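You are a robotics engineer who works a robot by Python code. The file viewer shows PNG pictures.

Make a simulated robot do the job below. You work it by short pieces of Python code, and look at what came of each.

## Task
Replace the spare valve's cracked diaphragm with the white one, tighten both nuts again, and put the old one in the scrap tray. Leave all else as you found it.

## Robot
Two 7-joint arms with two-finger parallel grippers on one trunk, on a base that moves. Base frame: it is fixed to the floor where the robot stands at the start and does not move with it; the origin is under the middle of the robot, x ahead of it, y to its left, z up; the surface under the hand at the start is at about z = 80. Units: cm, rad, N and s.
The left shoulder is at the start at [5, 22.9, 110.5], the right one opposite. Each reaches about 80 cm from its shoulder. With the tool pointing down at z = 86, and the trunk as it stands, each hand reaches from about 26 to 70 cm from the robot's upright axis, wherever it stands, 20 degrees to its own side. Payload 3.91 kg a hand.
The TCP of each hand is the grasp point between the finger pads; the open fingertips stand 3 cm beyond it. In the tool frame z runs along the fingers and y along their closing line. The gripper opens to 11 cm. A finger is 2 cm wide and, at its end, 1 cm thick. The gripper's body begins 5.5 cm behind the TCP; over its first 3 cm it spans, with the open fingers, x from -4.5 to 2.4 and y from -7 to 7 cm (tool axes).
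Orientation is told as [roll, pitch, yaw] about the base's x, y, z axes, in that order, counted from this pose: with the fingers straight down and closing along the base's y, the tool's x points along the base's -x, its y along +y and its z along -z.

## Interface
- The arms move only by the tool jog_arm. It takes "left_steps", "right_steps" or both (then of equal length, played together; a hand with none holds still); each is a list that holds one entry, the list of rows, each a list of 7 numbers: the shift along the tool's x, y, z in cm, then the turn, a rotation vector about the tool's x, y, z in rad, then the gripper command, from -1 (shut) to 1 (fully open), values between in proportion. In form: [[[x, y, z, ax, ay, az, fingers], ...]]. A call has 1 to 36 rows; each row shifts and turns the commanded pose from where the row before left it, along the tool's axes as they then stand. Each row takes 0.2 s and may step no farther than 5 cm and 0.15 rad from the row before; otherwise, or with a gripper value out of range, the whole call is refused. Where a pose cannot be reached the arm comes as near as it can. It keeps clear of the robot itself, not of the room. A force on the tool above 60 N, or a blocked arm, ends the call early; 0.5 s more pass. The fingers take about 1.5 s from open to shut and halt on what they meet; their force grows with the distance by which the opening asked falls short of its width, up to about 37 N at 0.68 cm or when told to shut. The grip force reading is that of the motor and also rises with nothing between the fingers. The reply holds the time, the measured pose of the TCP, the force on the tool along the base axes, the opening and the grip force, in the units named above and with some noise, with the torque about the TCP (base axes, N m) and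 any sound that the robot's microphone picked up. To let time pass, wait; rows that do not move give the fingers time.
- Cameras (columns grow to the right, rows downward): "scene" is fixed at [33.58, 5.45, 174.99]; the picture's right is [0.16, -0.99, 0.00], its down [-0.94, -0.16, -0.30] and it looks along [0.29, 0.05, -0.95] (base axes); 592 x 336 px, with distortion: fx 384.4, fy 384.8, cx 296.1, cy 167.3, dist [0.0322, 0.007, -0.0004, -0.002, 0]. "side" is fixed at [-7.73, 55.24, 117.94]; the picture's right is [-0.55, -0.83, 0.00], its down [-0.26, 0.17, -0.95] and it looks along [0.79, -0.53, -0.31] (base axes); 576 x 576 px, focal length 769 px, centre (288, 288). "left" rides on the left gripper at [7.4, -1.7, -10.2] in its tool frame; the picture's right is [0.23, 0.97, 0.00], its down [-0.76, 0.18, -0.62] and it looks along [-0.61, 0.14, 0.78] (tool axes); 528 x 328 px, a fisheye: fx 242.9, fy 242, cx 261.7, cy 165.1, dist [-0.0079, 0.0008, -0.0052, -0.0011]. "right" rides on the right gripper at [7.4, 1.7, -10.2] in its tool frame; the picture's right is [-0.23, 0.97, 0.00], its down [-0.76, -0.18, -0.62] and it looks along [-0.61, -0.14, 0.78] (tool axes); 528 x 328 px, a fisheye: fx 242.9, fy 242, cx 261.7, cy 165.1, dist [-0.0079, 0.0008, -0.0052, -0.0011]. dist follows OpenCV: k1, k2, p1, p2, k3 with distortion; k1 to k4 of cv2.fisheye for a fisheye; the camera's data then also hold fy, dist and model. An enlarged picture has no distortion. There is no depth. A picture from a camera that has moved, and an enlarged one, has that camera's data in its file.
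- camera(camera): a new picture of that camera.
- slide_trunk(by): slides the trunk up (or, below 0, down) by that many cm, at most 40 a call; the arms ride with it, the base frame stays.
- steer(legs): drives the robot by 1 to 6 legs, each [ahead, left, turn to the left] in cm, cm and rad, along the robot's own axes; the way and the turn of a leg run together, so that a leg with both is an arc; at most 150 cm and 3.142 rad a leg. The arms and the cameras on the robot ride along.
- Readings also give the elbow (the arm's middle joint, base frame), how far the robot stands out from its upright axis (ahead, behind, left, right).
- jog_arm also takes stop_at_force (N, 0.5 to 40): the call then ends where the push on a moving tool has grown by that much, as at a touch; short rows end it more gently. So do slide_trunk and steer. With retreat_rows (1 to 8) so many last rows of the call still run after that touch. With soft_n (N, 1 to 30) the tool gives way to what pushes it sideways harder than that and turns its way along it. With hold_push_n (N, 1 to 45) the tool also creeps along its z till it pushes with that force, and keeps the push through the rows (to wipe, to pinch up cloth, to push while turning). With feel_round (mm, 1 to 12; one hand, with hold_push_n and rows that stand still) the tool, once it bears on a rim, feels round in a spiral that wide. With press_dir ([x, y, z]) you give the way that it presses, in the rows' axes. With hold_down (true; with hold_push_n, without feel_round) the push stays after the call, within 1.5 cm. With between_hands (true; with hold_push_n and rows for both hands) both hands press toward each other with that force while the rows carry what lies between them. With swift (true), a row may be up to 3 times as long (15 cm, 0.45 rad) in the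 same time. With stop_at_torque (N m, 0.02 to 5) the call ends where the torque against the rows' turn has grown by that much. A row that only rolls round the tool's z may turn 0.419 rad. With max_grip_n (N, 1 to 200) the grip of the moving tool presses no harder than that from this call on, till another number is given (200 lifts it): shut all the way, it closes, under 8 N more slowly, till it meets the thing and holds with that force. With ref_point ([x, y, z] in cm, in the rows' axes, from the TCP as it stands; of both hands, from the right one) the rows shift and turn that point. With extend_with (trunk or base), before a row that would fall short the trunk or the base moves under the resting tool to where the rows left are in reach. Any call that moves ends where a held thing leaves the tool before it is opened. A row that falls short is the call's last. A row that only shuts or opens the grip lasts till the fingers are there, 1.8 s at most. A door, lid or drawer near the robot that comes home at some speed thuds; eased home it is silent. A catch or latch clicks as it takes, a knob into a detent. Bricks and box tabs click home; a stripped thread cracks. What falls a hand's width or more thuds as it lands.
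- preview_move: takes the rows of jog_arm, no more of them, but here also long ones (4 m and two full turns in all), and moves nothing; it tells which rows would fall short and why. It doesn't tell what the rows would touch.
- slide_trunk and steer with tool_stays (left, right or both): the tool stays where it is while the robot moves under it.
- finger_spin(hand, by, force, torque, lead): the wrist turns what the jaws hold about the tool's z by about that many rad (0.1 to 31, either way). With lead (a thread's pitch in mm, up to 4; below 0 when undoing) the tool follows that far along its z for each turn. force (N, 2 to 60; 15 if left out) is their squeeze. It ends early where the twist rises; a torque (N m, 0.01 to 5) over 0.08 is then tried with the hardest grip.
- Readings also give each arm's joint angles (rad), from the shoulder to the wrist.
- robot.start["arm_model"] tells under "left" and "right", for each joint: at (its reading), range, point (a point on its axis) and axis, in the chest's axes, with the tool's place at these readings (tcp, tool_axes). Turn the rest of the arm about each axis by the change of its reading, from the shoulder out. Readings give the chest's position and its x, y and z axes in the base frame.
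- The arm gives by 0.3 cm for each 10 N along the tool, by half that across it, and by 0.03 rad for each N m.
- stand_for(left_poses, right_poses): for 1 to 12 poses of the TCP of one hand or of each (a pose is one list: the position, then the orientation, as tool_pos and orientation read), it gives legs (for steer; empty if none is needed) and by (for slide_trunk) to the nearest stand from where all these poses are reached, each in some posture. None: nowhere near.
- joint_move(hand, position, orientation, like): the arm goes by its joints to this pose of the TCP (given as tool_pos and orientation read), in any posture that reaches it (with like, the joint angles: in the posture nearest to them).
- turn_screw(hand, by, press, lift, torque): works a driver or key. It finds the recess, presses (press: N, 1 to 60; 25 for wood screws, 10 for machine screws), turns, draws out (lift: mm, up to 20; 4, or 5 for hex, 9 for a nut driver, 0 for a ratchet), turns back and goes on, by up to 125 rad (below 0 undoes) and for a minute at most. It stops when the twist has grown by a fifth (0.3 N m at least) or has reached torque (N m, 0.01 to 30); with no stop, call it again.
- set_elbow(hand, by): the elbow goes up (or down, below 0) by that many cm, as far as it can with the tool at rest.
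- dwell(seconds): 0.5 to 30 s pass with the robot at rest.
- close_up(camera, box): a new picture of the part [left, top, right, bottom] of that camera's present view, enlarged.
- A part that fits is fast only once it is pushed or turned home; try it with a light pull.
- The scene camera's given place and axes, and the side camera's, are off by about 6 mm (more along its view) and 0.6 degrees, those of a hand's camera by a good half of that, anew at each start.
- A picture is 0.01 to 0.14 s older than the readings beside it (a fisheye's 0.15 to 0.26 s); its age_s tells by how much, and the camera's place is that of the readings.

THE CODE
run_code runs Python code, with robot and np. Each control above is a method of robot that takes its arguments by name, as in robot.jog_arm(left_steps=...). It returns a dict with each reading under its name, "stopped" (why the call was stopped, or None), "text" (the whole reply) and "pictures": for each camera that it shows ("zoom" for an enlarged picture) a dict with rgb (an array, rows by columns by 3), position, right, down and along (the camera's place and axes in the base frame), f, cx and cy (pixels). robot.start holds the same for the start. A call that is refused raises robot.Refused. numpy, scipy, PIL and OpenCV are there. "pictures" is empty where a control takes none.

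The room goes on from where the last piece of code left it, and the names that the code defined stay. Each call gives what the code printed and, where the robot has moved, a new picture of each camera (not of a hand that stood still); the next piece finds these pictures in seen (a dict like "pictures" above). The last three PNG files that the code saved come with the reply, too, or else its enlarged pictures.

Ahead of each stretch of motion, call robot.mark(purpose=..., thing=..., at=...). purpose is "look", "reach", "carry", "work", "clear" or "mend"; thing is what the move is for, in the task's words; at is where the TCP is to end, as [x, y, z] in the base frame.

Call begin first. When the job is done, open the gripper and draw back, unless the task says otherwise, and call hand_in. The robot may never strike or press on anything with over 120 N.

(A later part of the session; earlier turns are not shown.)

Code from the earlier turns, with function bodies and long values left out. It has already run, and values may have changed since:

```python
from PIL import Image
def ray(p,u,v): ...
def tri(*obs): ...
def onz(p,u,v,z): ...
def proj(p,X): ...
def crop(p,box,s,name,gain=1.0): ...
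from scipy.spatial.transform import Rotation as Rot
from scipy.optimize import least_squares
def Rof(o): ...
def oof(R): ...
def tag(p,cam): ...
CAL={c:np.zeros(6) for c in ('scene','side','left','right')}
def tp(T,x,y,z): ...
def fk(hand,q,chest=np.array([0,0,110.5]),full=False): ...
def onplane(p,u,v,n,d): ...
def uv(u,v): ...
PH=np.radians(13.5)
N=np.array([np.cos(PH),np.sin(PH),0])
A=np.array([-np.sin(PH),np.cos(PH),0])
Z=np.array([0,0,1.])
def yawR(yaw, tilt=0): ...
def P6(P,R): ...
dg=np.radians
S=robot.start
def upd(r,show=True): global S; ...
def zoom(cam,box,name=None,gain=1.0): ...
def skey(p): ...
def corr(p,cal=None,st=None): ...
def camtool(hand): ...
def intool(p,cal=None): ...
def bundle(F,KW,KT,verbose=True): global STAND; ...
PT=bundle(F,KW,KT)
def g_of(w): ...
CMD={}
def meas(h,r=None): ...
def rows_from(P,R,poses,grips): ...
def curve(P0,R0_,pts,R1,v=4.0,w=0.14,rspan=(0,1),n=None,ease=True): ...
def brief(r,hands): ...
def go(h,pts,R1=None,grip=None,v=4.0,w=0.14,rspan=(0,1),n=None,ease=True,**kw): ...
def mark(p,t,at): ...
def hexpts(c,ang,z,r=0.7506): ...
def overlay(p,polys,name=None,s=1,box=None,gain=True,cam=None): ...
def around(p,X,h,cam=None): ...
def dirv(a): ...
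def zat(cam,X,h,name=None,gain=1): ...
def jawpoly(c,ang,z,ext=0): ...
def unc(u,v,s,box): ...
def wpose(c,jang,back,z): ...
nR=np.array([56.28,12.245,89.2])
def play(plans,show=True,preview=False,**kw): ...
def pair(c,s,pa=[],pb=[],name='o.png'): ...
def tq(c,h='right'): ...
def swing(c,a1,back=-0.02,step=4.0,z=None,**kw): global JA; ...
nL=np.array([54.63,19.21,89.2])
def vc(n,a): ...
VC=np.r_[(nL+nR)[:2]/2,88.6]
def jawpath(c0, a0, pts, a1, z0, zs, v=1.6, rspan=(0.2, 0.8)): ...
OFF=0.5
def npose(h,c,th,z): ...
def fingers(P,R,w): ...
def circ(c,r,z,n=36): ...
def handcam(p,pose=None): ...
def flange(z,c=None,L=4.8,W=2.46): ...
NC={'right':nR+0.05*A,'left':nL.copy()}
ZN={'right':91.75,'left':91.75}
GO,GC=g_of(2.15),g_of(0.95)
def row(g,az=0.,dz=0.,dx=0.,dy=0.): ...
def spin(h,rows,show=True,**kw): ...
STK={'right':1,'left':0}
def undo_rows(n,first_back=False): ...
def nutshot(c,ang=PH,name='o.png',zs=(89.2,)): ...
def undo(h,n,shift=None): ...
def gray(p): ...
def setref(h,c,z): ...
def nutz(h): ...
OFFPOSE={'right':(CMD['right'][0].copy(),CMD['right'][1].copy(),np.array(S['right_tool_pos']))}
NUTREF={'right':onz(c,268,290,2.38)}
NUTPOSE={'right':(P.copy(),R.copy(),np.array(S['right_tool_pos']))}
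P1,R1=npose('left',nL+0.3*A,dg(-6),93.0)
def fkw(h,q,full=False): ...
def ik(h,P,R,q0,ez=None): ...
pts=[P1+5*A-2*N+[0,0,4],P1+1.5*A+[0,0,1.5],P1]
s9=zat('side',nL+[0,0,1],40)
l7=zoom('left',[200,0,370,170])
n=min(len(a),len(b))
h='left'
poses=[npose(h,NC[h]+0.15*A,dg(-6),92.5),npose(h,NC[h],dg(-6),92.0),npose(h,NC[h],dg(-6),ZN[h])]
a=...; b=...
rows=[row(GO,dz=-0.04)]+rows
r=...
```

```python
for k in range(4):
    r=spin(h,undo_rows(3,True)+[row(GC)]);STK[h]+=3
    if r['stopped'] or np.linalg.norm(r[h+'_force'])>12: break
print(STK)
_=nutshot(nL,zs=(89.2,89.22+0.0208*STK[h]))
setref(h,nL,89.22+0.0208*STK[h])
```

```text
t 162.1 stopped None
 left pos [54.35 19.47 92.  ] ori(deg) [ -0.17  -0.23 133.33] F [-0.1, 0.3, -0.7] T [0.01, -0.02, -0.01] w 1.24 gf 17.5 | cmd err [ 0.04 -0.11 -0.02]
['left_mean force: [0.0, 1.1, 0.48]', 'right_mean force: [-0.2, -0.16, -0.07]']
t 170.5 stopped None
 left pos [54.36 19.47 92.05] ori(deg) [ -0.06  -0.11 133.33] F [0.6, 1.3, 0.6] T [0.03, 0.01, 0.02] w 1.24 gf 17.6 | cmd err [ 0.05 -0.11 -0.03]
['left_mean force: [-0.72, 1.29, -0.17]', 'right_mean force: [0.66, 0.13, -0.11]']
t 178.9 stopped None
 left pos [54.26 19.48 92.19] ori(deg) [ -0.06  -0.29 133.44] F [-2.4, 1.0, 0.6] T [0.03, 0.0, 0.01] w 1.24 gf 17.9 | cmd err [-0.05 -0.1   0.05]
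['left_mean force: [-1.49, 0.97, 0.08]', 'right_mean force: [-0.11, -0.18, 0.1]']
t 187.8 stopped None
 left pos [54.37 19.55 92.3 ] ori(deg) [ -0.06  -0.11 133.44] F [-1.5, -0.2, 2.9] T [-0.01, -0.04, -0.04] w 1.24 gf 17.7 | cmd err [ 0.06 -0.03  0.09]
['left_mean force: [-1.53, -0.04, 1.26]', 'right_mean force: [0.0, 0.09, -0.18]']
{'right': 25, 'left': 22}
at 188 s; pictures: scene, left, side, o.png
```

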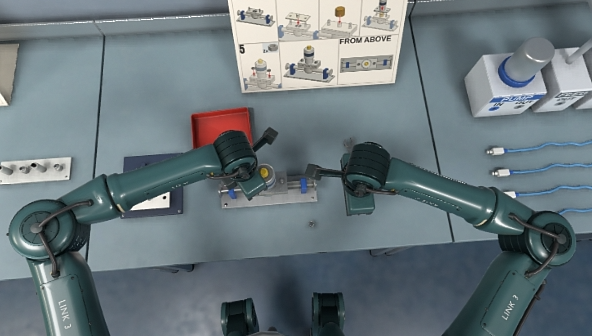

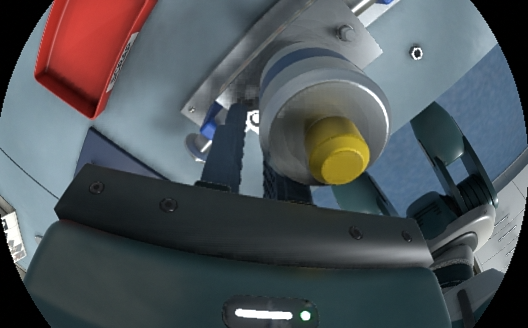

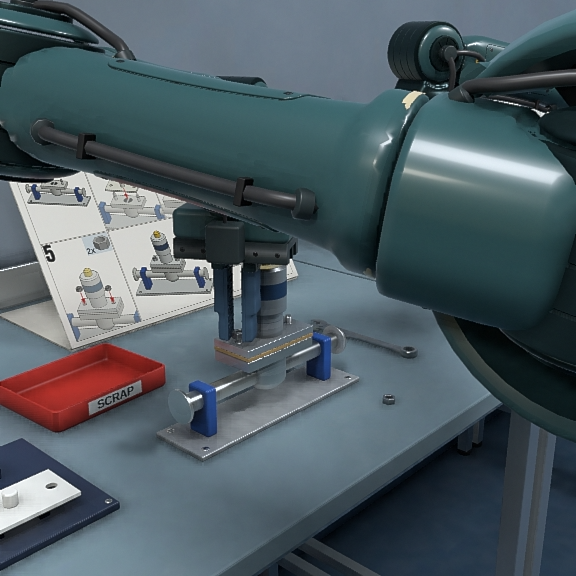

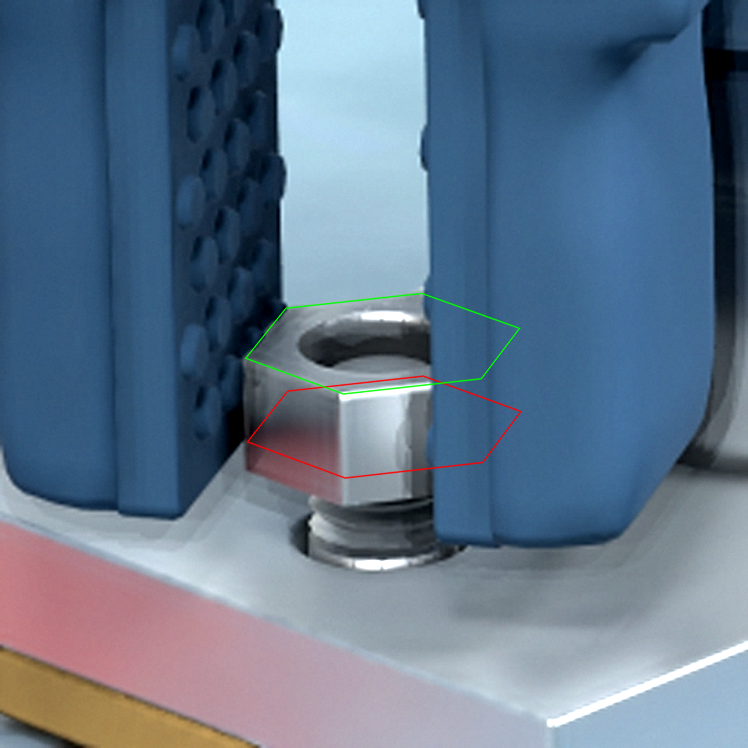

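```python
r=undo(h,3)
z,dx,sc=nutz(h);print('nut z',round(z,3),'excess',round(z-(89.22+0.0208*STK[h]),3),dx,round(sc,2))
_=nutshot(nL,zs=(89.2,89.22+0.0208*STK[h]))
```

```text
25 mean F [0.02, -0.47, -0.29] [0.5, -0.7, -0.3] w 1.24 z 92.45 None []
nut z 89.944 excess 0.204 -7 0.91
at 197 s; pictures: scene, side, o.png
```

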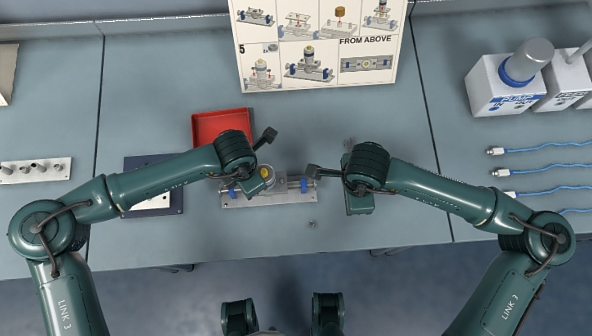

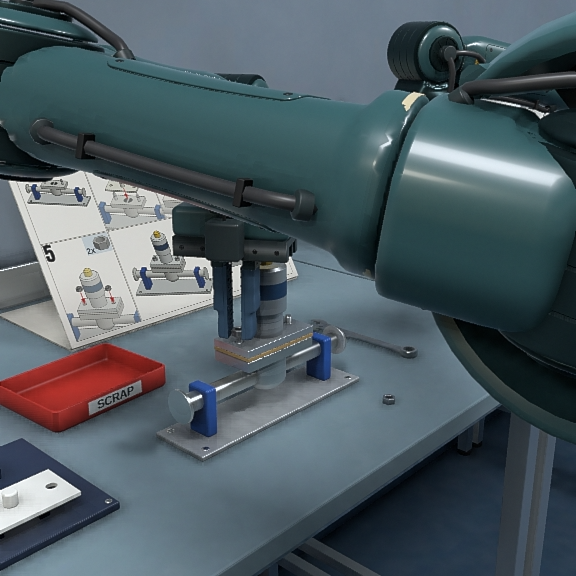

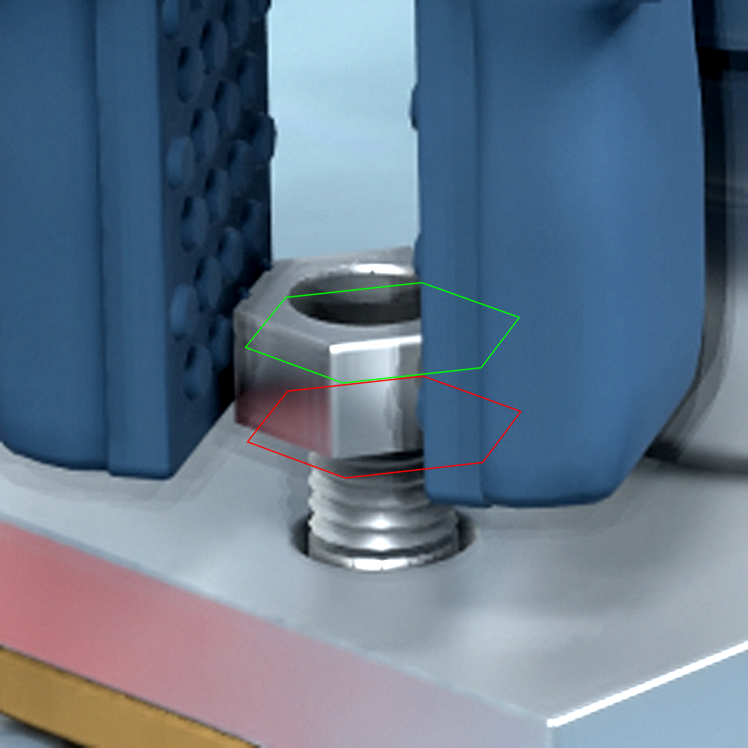

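```python
OFFPOSE['left']=(CMD['left'][0].copy(),CMD['left'][1].copy(),np.array(S['left_tool_pos']))
P,R=CMD['left'];Rd=yawR(PH+dg(60))
spotL=vc(-9,9.5)
Pd=spotL-Rd@[OFF,0,0];Pd[2]=83.5
pre=[(P+[0,0,0.35],R),(P+[0,0,0.75],R)]
poses=pre+curve(*pre[-1],[P+[0,0,1.0]+2*A,vc(-4,9)+[0,0,94.5],Pd+[0,0,10],Pd],Rd,v=3.0,rspan=(0.08,0.7))
for Pq,Rq in poses:
    d=Pq-VC;cq=Pq+Rq@[7.4,-1.7,-7.3]-VC;print(round(d@N,1),round(d@A,1),round(Pq[2],1),' cam',round(cq@N,1),round(cq@A,1),round(cq[2]+88.6,1))
mark('carry','left nut to the bench',Pd-[0,0,0.5])
play({'left':(poses,None)})
r=play({'left':([(Pd-[0,0,d],Rd) for d in(0.2,0.35,0.5,0.65,0.8)],None)},stop_at_force=2.5)
l8=zoom('left',[225,100,295,170],'l8.png',2)
```

```text
-0.2 4.0 92.9  cam 5.0 -1.5 100.2
-0.2 4.0 93.3  cam 5.0 -1.5 100.6
-0.5 5.4 93.5  cam 4.7 -0.2 100.8
-1.3 6.8 93.8  cam 3.1 0.6 101.1
-2.5 7.8 94.1  cam 1.1 1.1 101.4
-3.8 8.6 94.2  cam -1.2 1.5 101.5
-5.3 9.2 94.2  cam -3.6 1.8 101.5
-6.8 9.5 93.8  cam -6.1 2.0 101.1
-7.7 9.7 92.6  cam -8.0 2.1 99.9
-8.2 9.8 91.1  cam -9.4 2.3 98.4
-8.4 9.9 89.4  cam -10.7 2.6 96.7
-8.7 9.9 86.6  cam -10.9 2.7 93.9
-8.7 9.9 84.5  cam -11.0 2.7 91.8
-8.8 9.9 83.5  cam -11.0 2.7 90.8
t 199.9 stopped None
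 left pos [44.73 23.34 83.27] ori(deg) [-0.06 -0.06 73.45] F [-0.4, 0.0, -0.6] T [0.01, 0.02, 0.0] w 1.24 gf 18.2 | cmd err [ 0.1  -0.   -0.23]
t 201.3 stopped stopped in row 5 (left hand): the force on the tool changed by as much as was asked; the commanded pose now lies on the row's line, as far along as the tool got
 left pos [44.56 23.34 83.09] ori(deg) [-0.06 -0.06 73.45] F [0.2, 1.1, -0.6] T [0.0, 0.0, 0.0] w 1.24 gf 18.5 | cmd err [-0.07 -0.   -0.11]
at 201 s; pictures: scene, left, side, l8.png
```

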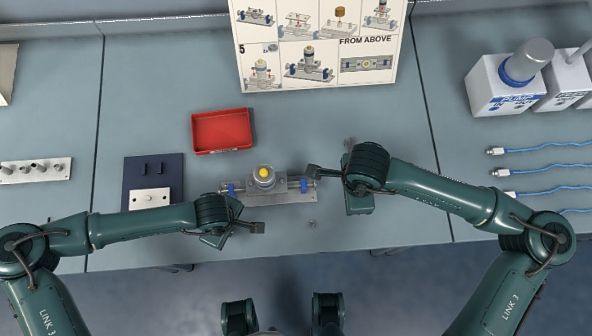

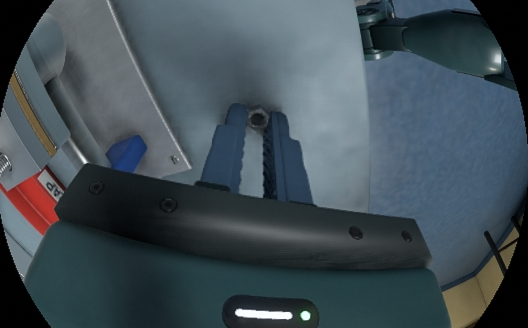

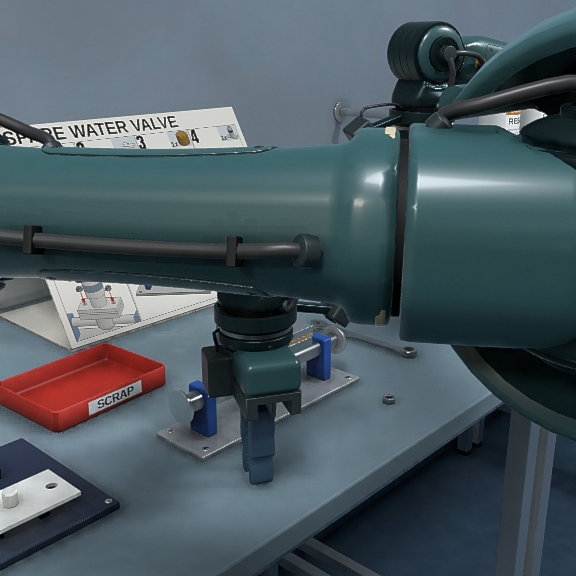

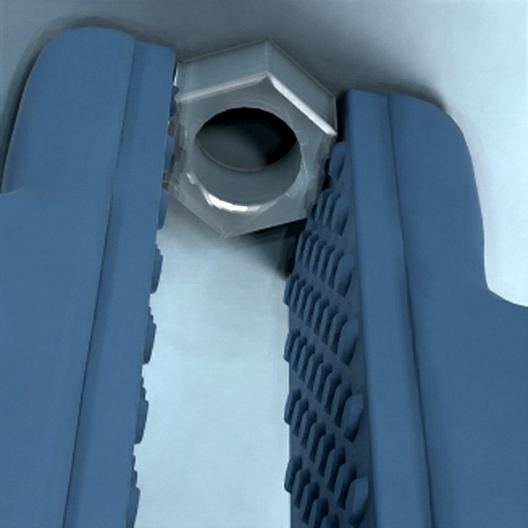

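```python
NUTREF['left']=onz(intool(l8),248,160,2.38);print(NUTREF)
P,R=CMD['left'];NUTPOSE['left']=(P.copy(),R.copy(),np.array(S['left_tool_pos']))
mark('clear','left nut',P+[0,0,3])
play({'left':([(P,R)],g_of(2.6))})
CMD['left']=(np.array(S['left_tool_pos']),yawR(S['left_orientation'][2]))
P,R=CMD['left']
PLW=vc(-5,20)+[0,0,101];RL=yawR(PH)
pl=curve(P,R,[P+[0,0,9],PLW],RL,v=2.6,rspan=(0.2,1))
RB=yawR(PH-dg(90));PB=vc(0,0)+[0,0,94.6]
CMD['right']=(np.array(S['right_tool_pos']),yawR(S['right_orientation'][2]))
pr=curve(*CMD['right'],[vc(0,-11)+[0,0,96.5],vc(0,-5)+[0,0,95],PB],RB,v=2.0)
print(len(pl),len(pr))
for (Pq,Rq),(Pl,Rl) in zip(pr,pl+[pl[-1]]*9):
    d=Pq-VC;dl=Pl-VC;print(round(d@N,1),round(d@A,1),round(Pq[2],1),' left',round(dl@N,1),round(dl@A,1),round(Pl[2],1))
play({'left':(pl,None),'right':(pr,g_of(6.6))},preview=True)
```

```text
{'right': array([0.44, 0.02, 2.38]), 'left': array([ 0.46, -0.  ,  2.38])}
t 201.8 stopped None
 left pos [44.65 23.34 83.07] ori(deg) [-0.06 -0.06 73.45] F [-0.1, 0.4, 0.9] T [-0.02, 0.01, -0.02] w 2.63 gf 0.2 | cmd err [ 0.02 -0.   -0.13]
11 12
-5.5 -17.2 96.9  left -8.7 10.0 84.3
-4.3 -15.7 96.8  left -8.6 10.3 86.7
-3.1 -14.3 96.7  left -8.3 11.0 88.9
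-2.0 -12.7 96.5  left -8.0 11.8 90.9
-1.0 -11.1 96.3  left -7.6 12.9 92.8
-0.3 -9.4 96.1  left -7.2 14.1 94.6
-0.0 -7.6 95.7  left -6.7 15.4 96.3
0.0 -5.8 95.3  left -6.2 16.8 97.9
0.0 -3.9 95.0  left -5.6 18.3 99.4
-0.0 -2.1 94.8  left -5.2 19.4 100.5
0.0 -0.7 94.7  left -5.0 20.0 101.0
0.0 0.0 94.6  left -5.0 20.0 101.0
12 rows: every row is in reach
at 202 s; pictures: scene, left, side
```

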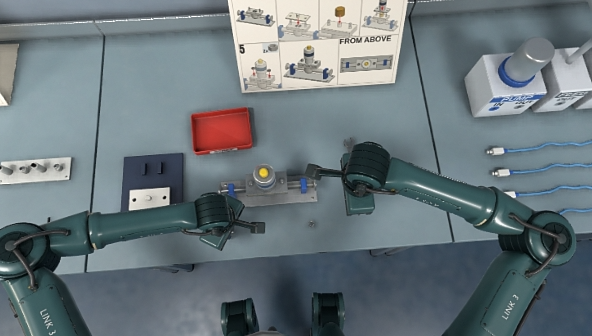

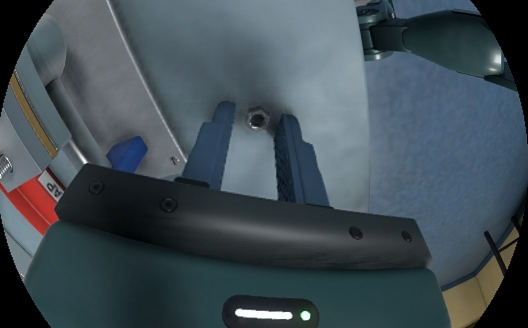

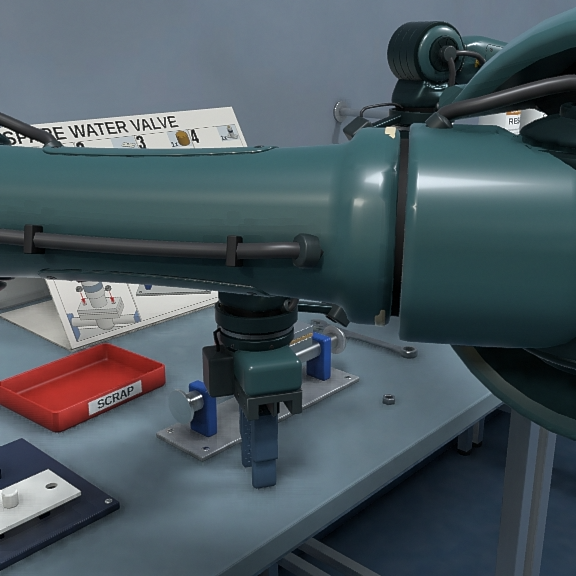

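```python
mark('reach','valve bonnet',PB)
r=play({'left':(pl,None),'right':(pr,g_of(6.6))})
print(S['left_elbow'])
r14=zoom('right',[160,0,360,200])
overlay(r14,[circ(VC,2.0,95.9),circ(VC,0.62,97.38),circ(nL,0.28,89.54),flange(88.6)],'o.png',s=1.5,cam=handcam(r14))
```

```text
t 204.6 stopped None
 left pos [ 45.98  34.18 101.16] ori(deg) [-0.29 -0.06 13.69] F [0.1, 0.3, 0.0] T [0.01, -0.03, 0.0] w 2.63 gf 0.0 | cmd err [0.06 0.17 0.16]
 right pos [55.39 15.75 94.62] ori(deg) [  0.11   0.   -76.72] F [0.0, 0.7, -0.2] T [0.01, 0.0, -0.01] w 6.62 gf 0.0 | cmd err [-0.06  0.02  0.02]
[24.3, 54.95, 116.21]
at 205 s; pictures: scene, right, left, side, o.png
```

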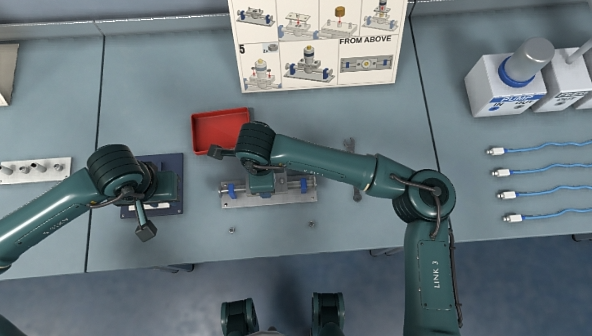

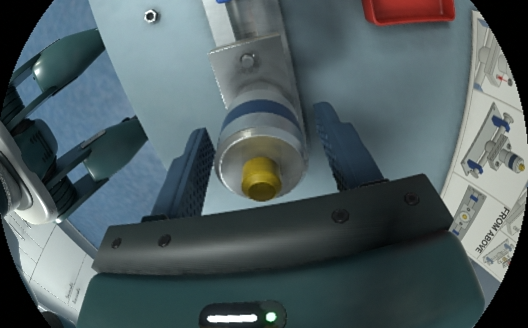

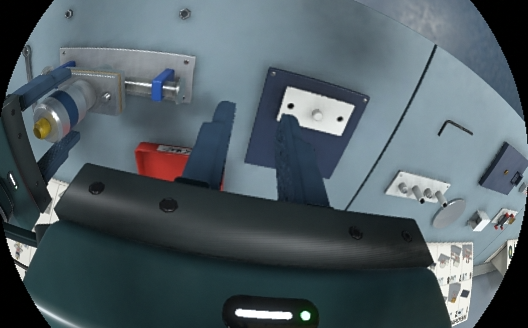

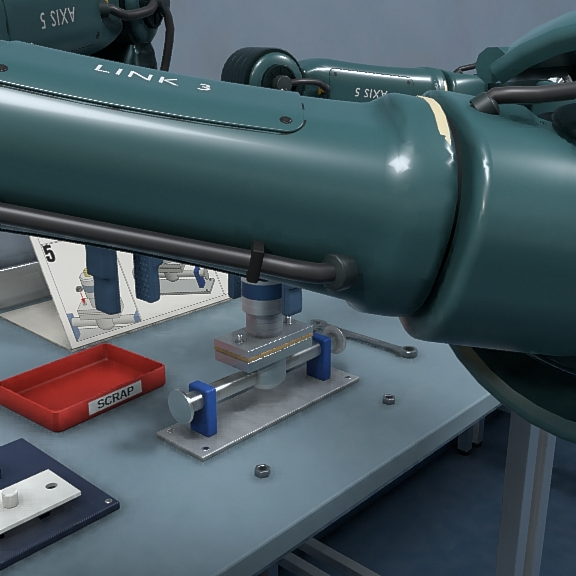

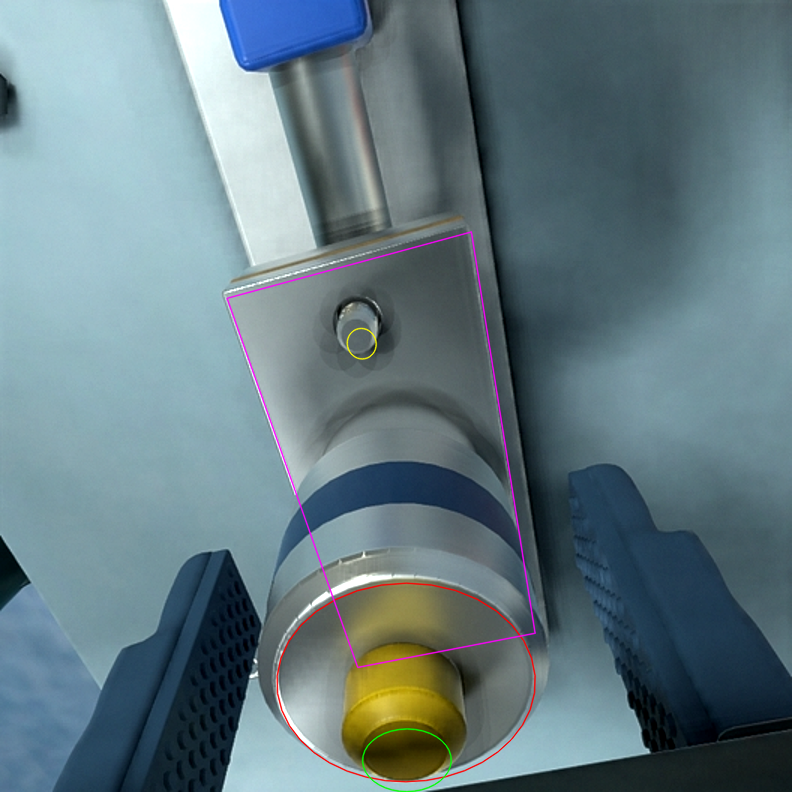

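```python
PB=PB+0.07*A
r=play({'right':([(PB,RB)]*4,[g_of(5.6),-1,-1,-1])})
BREF=dict(P=np.array(S['right_tool_pos']),o=np.array(S['right_orientation']),img=zoom('right',[200,10,310,120]),side=zat('side',VC+[0,0,1],60))
mark('carry','lift the bonnet off',PB+[0,0,4])
r=play({'right':([(PB+[0,0,d],RB) for d in(0.2,0.6,1.1,1.6,2.1,2.6,3.1,3.6,4.0,4.0,4.0)],None)},stop_at_force=22,show='full')
s10=zat('side',VC+[0,0,1],65,'s10.png')
l9=zat('left',VC+[0,0,1],50,'l9.png')
```

```text
t 206.0 stopped None
 right pos [55.38 15.75 94.63] ori(deg) [  0.     0.   -76.72] F [0.1, 0.2, -0.6] T [-0.02, -0.01, -0.01] w 4.54 gf 36.7 | cmd err [-0.06 -0.05  0.03]
t: 208.4
left_tool_pos: [46.0, 34.16, 101.12]
left_orientation: [-0.003, -0.001, 0.241]
left_force: [0.5, -0.9, 0.0]
left_mean force: [-0.01, -0.36, -0.05]
left_torque: [-0.01, 0.0, -0.01]
left_grip_width: 2.63
left_grip_force: 0.1
left_joint angles: [1.859, 0.883, -1.604, 1.937, -1.332, 1.677, -2.073]
left_elbow: [24.3, 54.95, 116.21]
right_tool_pos: [55.34, 15.88, 98.74]
right_orientation: [0.0, 0.0, -1.339]
right_force: [-0.4, 0.3, -4.0]
right_mean force: [-0.1, 0.12, -4.23]
right_torque: [0.0, 0.01, 0.05]
right_grip_width: 4.54
right_grip_force: 37.2
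right_joint angles: [1.627, 0.197, -1.407, 1.454, -1.538, 1.751, -0.305]
right_elbow: [51.67, -13.57, 112.31]
right joints allow a turn about the tool's z of: [3.316, -2.618]
trunk travel left (down, up): [-32.3, 18.0]
robot x, y, heading: [9.96, 4.59, 0.236]
stands out: [52.2, 29.5, 51.7, 33.2]
chest position: [10.45, 4.39, 110.13]
chest axes: [[0.9723, 0.2336, -0.0003], [-0.2336, 0.9723, 0.0], [0.0003, 0.0001, 1.0]]
at 208 s; pictures: scene, right, side, s10.png, l9.png
```

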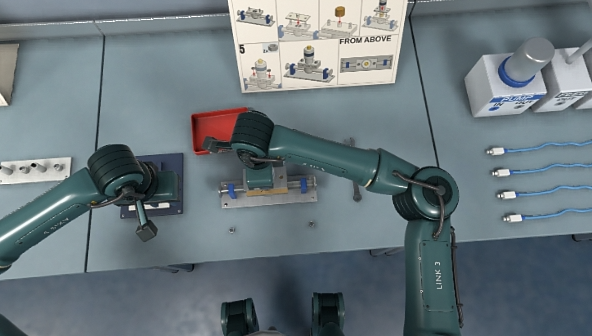

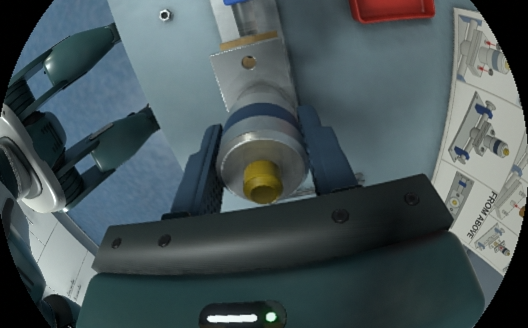

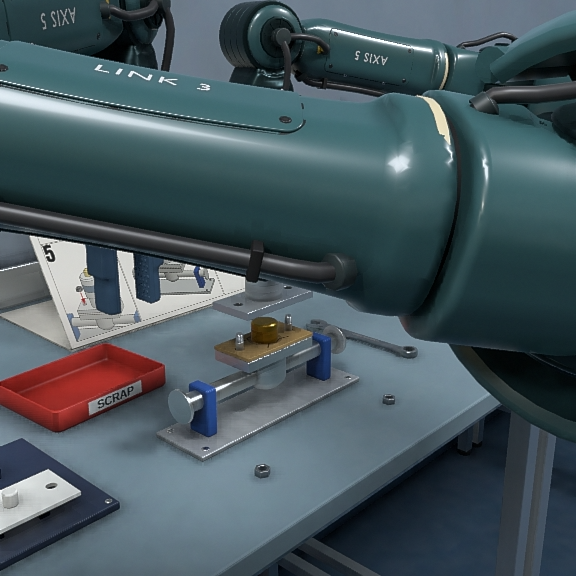

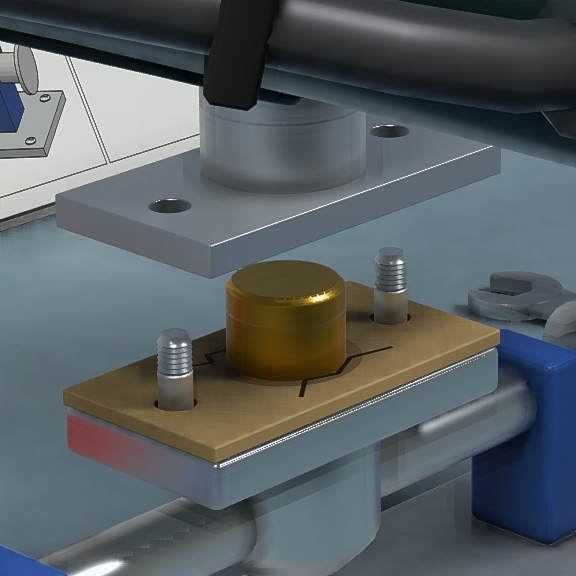

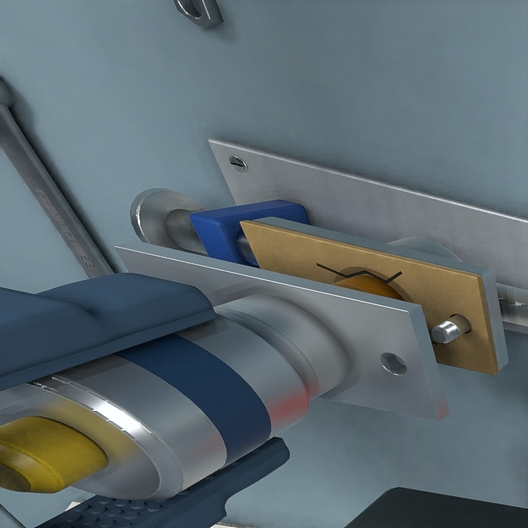

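```python
c=corr(s10);o=c['position'];d=(VC-o)*[1,1,0];d/=np.linalg.norm(d);s_=np.cross(d,Z)
for n_,(u,v) in dict(L=(226,358),R=(346,358),top=(287,277)).items():
    X=onplane(c,u,v,d,d@VC);print(n_,round((X-VC)@s_,2),round(X[2],2))
PBW=vc(0,-21)+[0,0,101]
P,R=CMD['right']
pr=curve(P,R,[vc(0,-6)+[0,0,100.5],PBW],RB,v=3.0)
RCO=yawR(PH+dg(35));PC=vc(0,0)+[0,0,93.6]
CMD['left']=(np.array(S['left_tool_pos']),yawR(S['left_orientation'][2]))
pl=curve(*CMD['left'],[vc(-2,10)+[0,0,100],vc(0,1)+[0,0,97.5],PC],RCO,v=2.4)
pl=[CMD['left']]*2+pl
for (Pl,Rl),(Pq,Rq) in zip(pl,pr+[pr[-1]]*9):
    d=Pq-VC;dl=Pl-VC;print(round(d@N,1),round(d@A,1),round(Pq[2],1),' left',round(dl@N,1),round(dl@A,1),round(Pl[2],1))
mark('reach','brass compressor (bonnet held aside)',PC-[0,0,2.4])
r=play({'left':(pl,g_of(4.2)),'right':(pr,None)})
print(S['left_elbow'])
l10=zoom('left',[180,50,340,210])
overlay(l10,[circ(VC,1.25,89.8),circ(nR,0.28,89.54),circ(nL,0.28,89.54),flange(87.8)],'o.png',s=1.5,cam=handcam(l10))
```

```text
L -1.42 87.83
R 1.39 87.8
top 0.02 89.84
0.0 -1.3 99.0  left -4.9 20.1 101.1
-0.0 -4.0 99.6  left -4.9 20.1 101.1
-0.0 -6.8 100.0  left -4.6 19.1 101.0
-0.0 -9.6 100.3  left -4.0 17.0 100.8
-0.0 -12.3 100.5  left -3.4 14.9 100.5
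0.0 -15.1 100.7  left -2.8 12.8 100.2
0.0 -17.9 100.9  left -2.3 10.7 99.8
-0.0 -20.0 101.0  left -1.7 8.6 99.5
0.0 -21.0 101.0  left -1.2 6.5 99.0
0.0 -21.0 101.0  left -0.8 4.4 98.4
0.0 -21.0 101.0  left -0.4 2.5 97.4
0.0 -21.0 101.0  left -0.1 1.0 95.8
0.0 -21.0 101.0  left -0.0 0.2 94.3
0.0 -21.0 101.0  left 0.0 0.0 93.6
t 211.7 stopped None
 left pos [55.3  15.32 93.32] ori(deg) [ 0.17 -0.06 48.07] F [0.1, -0.9, 0.1] T [0.0, 0.07, -0.03] w 4.25 gf 0.1 | cmd err [-0.16 -0.41 -0.28]
 right pos [ 60.48  -4.62 100.98] ori(deg) [  0.     0.   -76.72] F [0.7, -0.3, -3.4] T [-0.03, 0.04, 0.0] w 4.54 gf 36.7 | cmd err [ 0.12  0.07 -0.02]
[38.04, 39.66, 114.98]
at 212 s; pictures: scene, right, left, side, o.png
```

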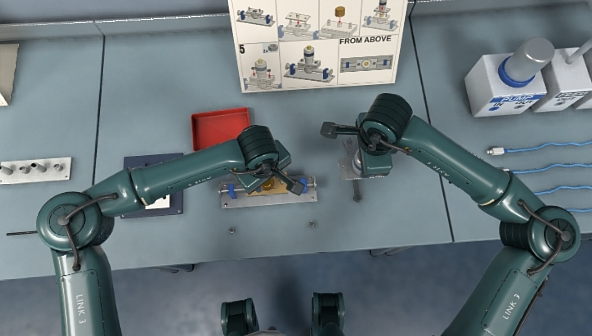

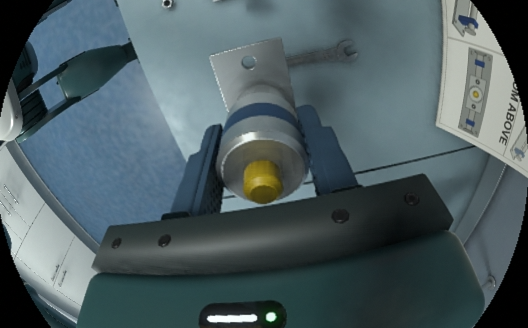

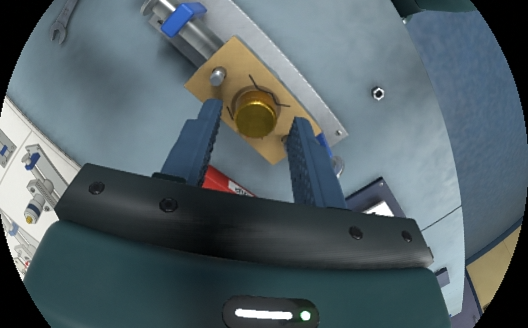

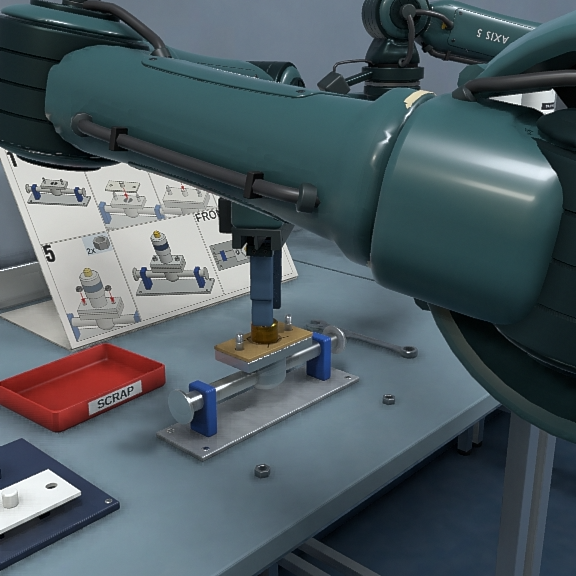

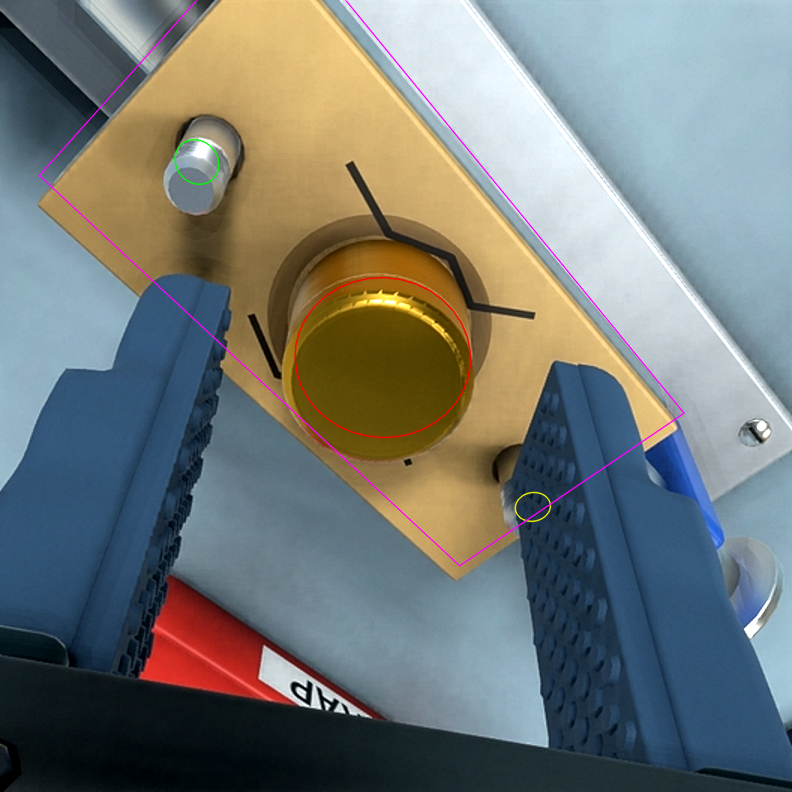

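```python
def locate(p,obs,s=1.0,yaw=True,pose=None):
    h=p['cam'];P,R=pose or CMD[h]
    def f(x):
        c=handcam(p,(P+x[:3],Rot.from_rotvec(x[3:]).as_matrix()@R))
        return np.r_[np.concatenate([proj(c,X)-np.array(unc(u,v,s,(0,0))) for X,u,v in obs]),x[3:5]/0.002,x[5]/0.006]
    o=least_squares(f,np.zeros(6));print('offset',o.x[:3],'rot',np.degrees(o.x[3:]),'res',o.fun[:-3])
    return P+o.x[:3],Rot.from_rotvec(o.x[3:]).as_matrix()@R
SR=np.r_[nR[:2],89.54];SL=np.r_[nL[:2],89.54];fl=flange(87.8)
Pv,Rv=locate(l10,[(SR,193,190),(np.r_[VC[:2],89.82],378,378),(fl[3],38,205),(fl[0],457,580),(fl[1],678,430),(PT['bNL'],754,432)],1.5)
s11=zat('side',VC+[0,0,1],45)
overlay(s11,fingers(Pv,Rv,4.25),'o.png',s=1.3)
```

```text
offset [-0.22 -0.27  0.02] rot [-0.05  0.08 -0.47] res [-0.02  0.12 -0.21  3.48  0.52 -2.18 -0.02 -0.62 -0.68 -1.21  0.54  0.02]
at 212 s; pictures: o.png
```

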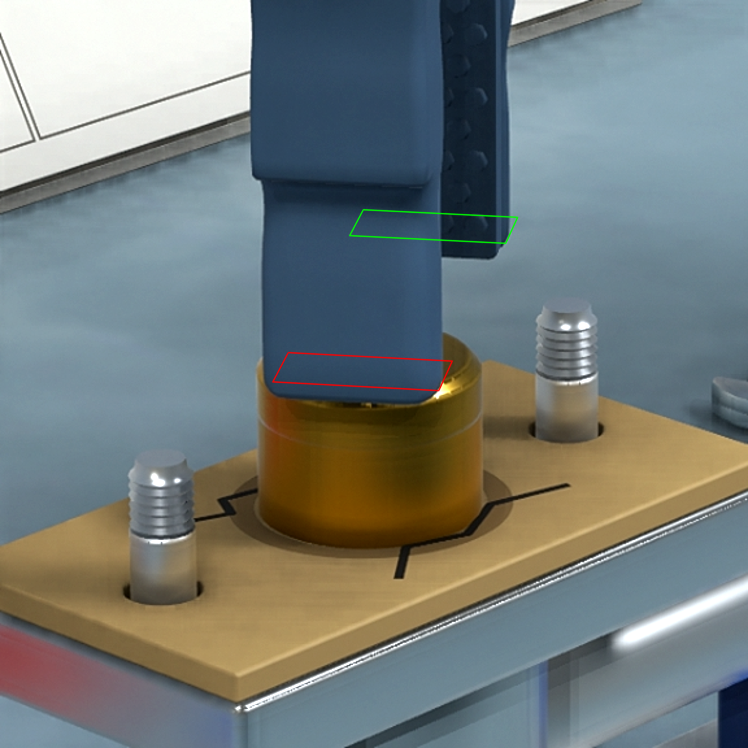

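```python
CAL['left'][2]-=0.2
CMD['left']=(np.array([55.29,15.53,93.40]),yawR(dg(48.07)));RCO=CMD['left'][1]
PCg=vc(0,0)+[0,0,91.25]
r=go('left',[vc(0,0)+[0,0,92.9],PCg],RCO,v=0.8,ease=False,stop_at_force=5)
if not r['stopped']:
    r=play({'left':([(PCg,RCO)]*3,g_of(2.35))})
    CREF=dict(img=zoom('left',[200,70,320,190]),P=np.array(S['left_tool_pos']))
    mark('carry','brass compressor off',PCg+[0,0,2.6])
    r=play({'left':([(PCg+[0,0,d],RCO) for d in(0.2,0.6,1.1,1.6,2.1,2.5,2.5,2.5)],None)},stop_at_force=8)
    print(r['left_mean force'])
s11=zat('side',VC+[0,0,1],50,'o.png')
```

```text
t 212.9 stopped None
 left pos [55.42 15.63 91.17] ori(deg) [ 0.17 -0.06 48.07] F [-0.4, -0.4, 0.5] T [0.0, -0.03, -0.01] w 4.25 gf 0.1 | cmd err [-0.03 -0.1  -0.08]
t 214.1 stopped None
 left pos [55.45 15.62 91.16] ori(deg) [ 0.29 -0.11 48.07] F [0.0, 1.3, -0.6] T [0.03, 0.02, -0.03] w 2.71 gf 17.6 | cmd err [-0.   -0.11 -0.09]
t 215.9 stopped None
 left pos [55.58 15.57 93.81] ori(deg) [ 0.29 -0.06 48.07] F [0.0, 0.7, -0.7] T [-0.04, 0.01, 0.02] w 2.71 gf 18.1 | cmd err [ 0.12 -0.16  0.06]
[0.21, 0.1, -0.67]
at 216 s; pictures: scene, left, side, o.png
```

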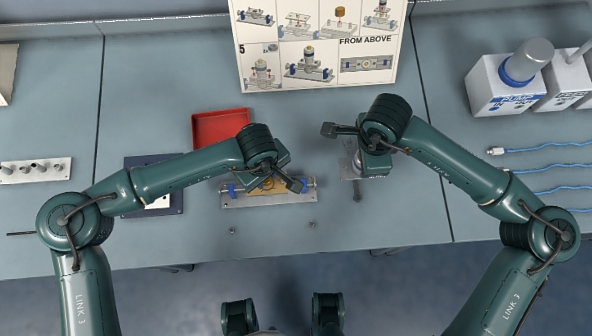

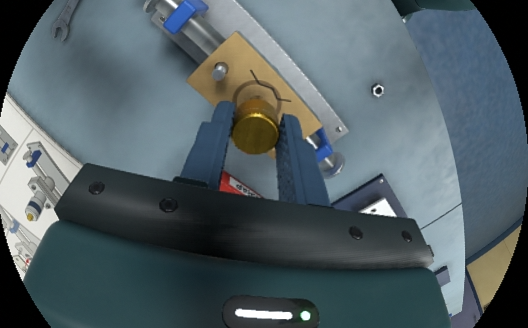

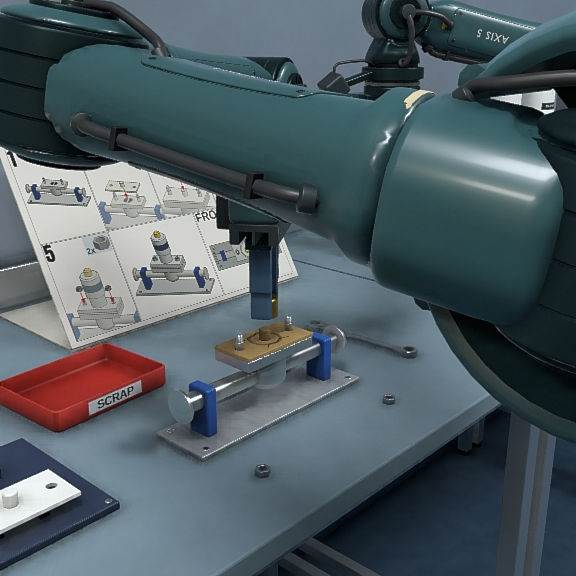

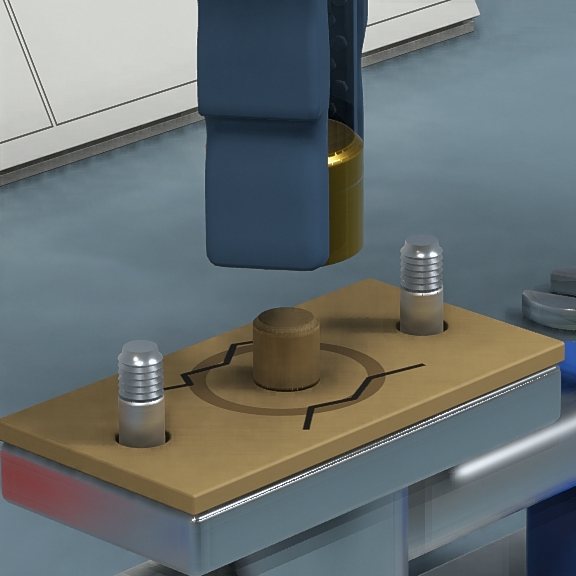

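```python
CREF['up']=zoom('left',[190,40,330,180]);CREF['upside']=s11;CREF['upP']=np.array(S['left_tool_pos'])
P,R=CMD['left'];Pd=vc(-9.5,0.5)+[0,0,84.0]
mark('carry','brass compressor to the bench',Pd-[0,0,0.55])
go('left',[vc(-5,0.3)+[0,0,94.2],Pd+[0,0,9],Pd],v=3.0)
r=play({'left':([(Pd-[0,0,d],R) for d in(0.2,0.35,0.5,0.65,0.8,0.95)],None)},stop_at_force=3)
l11=zoom('left',[200,70,320,190],'l11.png')
```

```text
t 217.9 stopped None
 left pos [46.16 14.08 84.06] ori(deg) [ 0.29 -0.06 48.07] F [0.0, 0.6, -0.4] T [0.02, 0.0, 0.0] w 2.71 gf 17.7 | cmd err [0.06 0.08 0.06]
t 219.8 stopped stopped in row 6 (left hand): the force on the tool changed by as much as was asked; the commanded pose now lies on the row's line, as far along as the tool got
 left pos [46.12 13.93 83.26] ori(deg) [ 0.   -0.11 47.96] F [-0.6, -0.2, -0.1] T [0.0, -0.05, 0.01] w 2.71 gf 18.8 | cmd err [ 0.02 -0.07  0.03]
at 220 s; pictures: scene, left, side, l11.png
```

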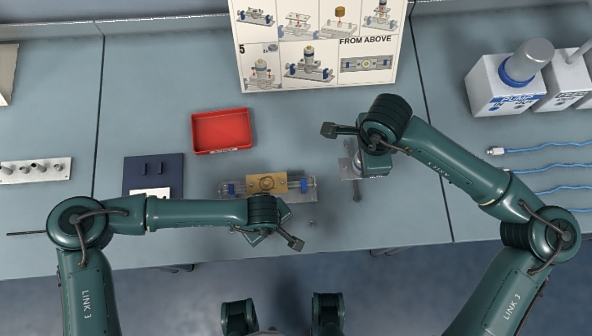

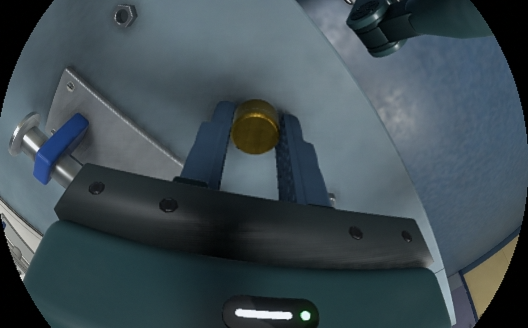

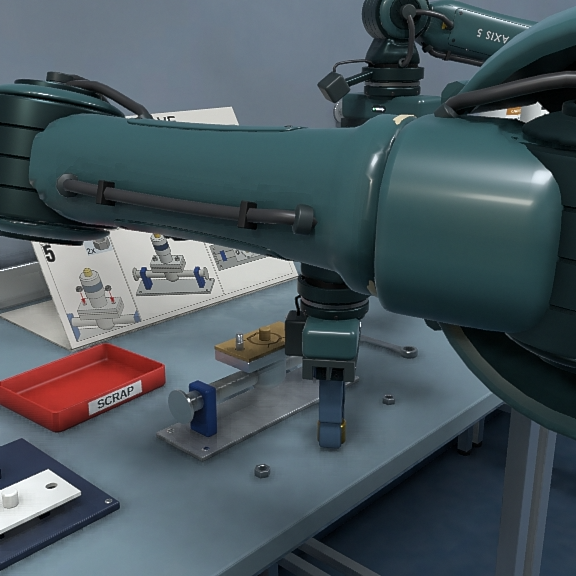

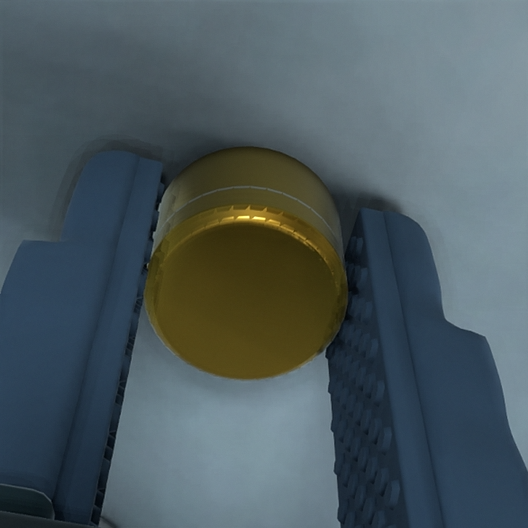

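```python
P,R=CMD['left'];CPOSE=(P.copy(),R.copy(),np.array(S['left_tool_pos']))
mark('clear','brass compressor',P+[0,0,3])
play({'left':([(P,R)],g_of(3.9))})
PD=vc(0,0)+[0,0,93.0]
mark('reach','cracked diaphragm',PD-[0,0,2])
poses=curve(P,R,[P+[0,0,11],vc(-3,0)+[0,0,95],PD],RL,v=3.0,rspan=(0.2,0.9))
for Pq,Rq in poses: d=Pq-VC;print(round(d@N,1),round(d@A,1),round(Pq[2],1))
r=play({'left':(poses,[g_of(3.9)]*2+[g_of(2.6)]*(len(poses)-2))})
l12=zoom('left',[170,50,350,200])
a=overlay(l12,[circ(VC,0.5,89.0),circ(nR,0.28,89.54),circ(nL,0.28,89.54),flange(87.8)],s=1.3,cam=handcam(l12))
s12=zat('side',VC+[0,0,1],50)
b=overlay(s12,fingers(*CMD['left'],2.6),s=1.3*528/576)
n=min(len(a),len(b));Image.fromarray(np.hstack([a[:n],b[:n]])).save('o.png')
```

```text
t 220.4 stopped None
 left pos [46.07 13.92 83.23] ori(deg) [ 0.29  0.06 48.19] F [-0.6, -0.1, -0.1] T [-0.02, 0.04, -0.03] w 3.94 gf 0.1 | cmd err [-0.03 -0.08  0.  ]
-9.5 0.5 84.7
-9.3 0.5 87.6
-9.0 0.5 90.5
-8.0 0.4 93.2
-5.7 0.2 94.7
-2.9 0.1 94.4
-0.9 0.0 93.5
0.0 0.0 93.0
t 222.4 stopped None
 left pos [55.48 15.63 92.95] ori(deg) [-0.11  0.17 13.69] F [0.0, -0.7, 0.3] T [-0.02, 0.01, 0.0] w 2.66 gf 0.1 | cmd err [ 0.02 -0.1  -0.05]
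at 222 s; pictures: scene, left, side, o.png
```

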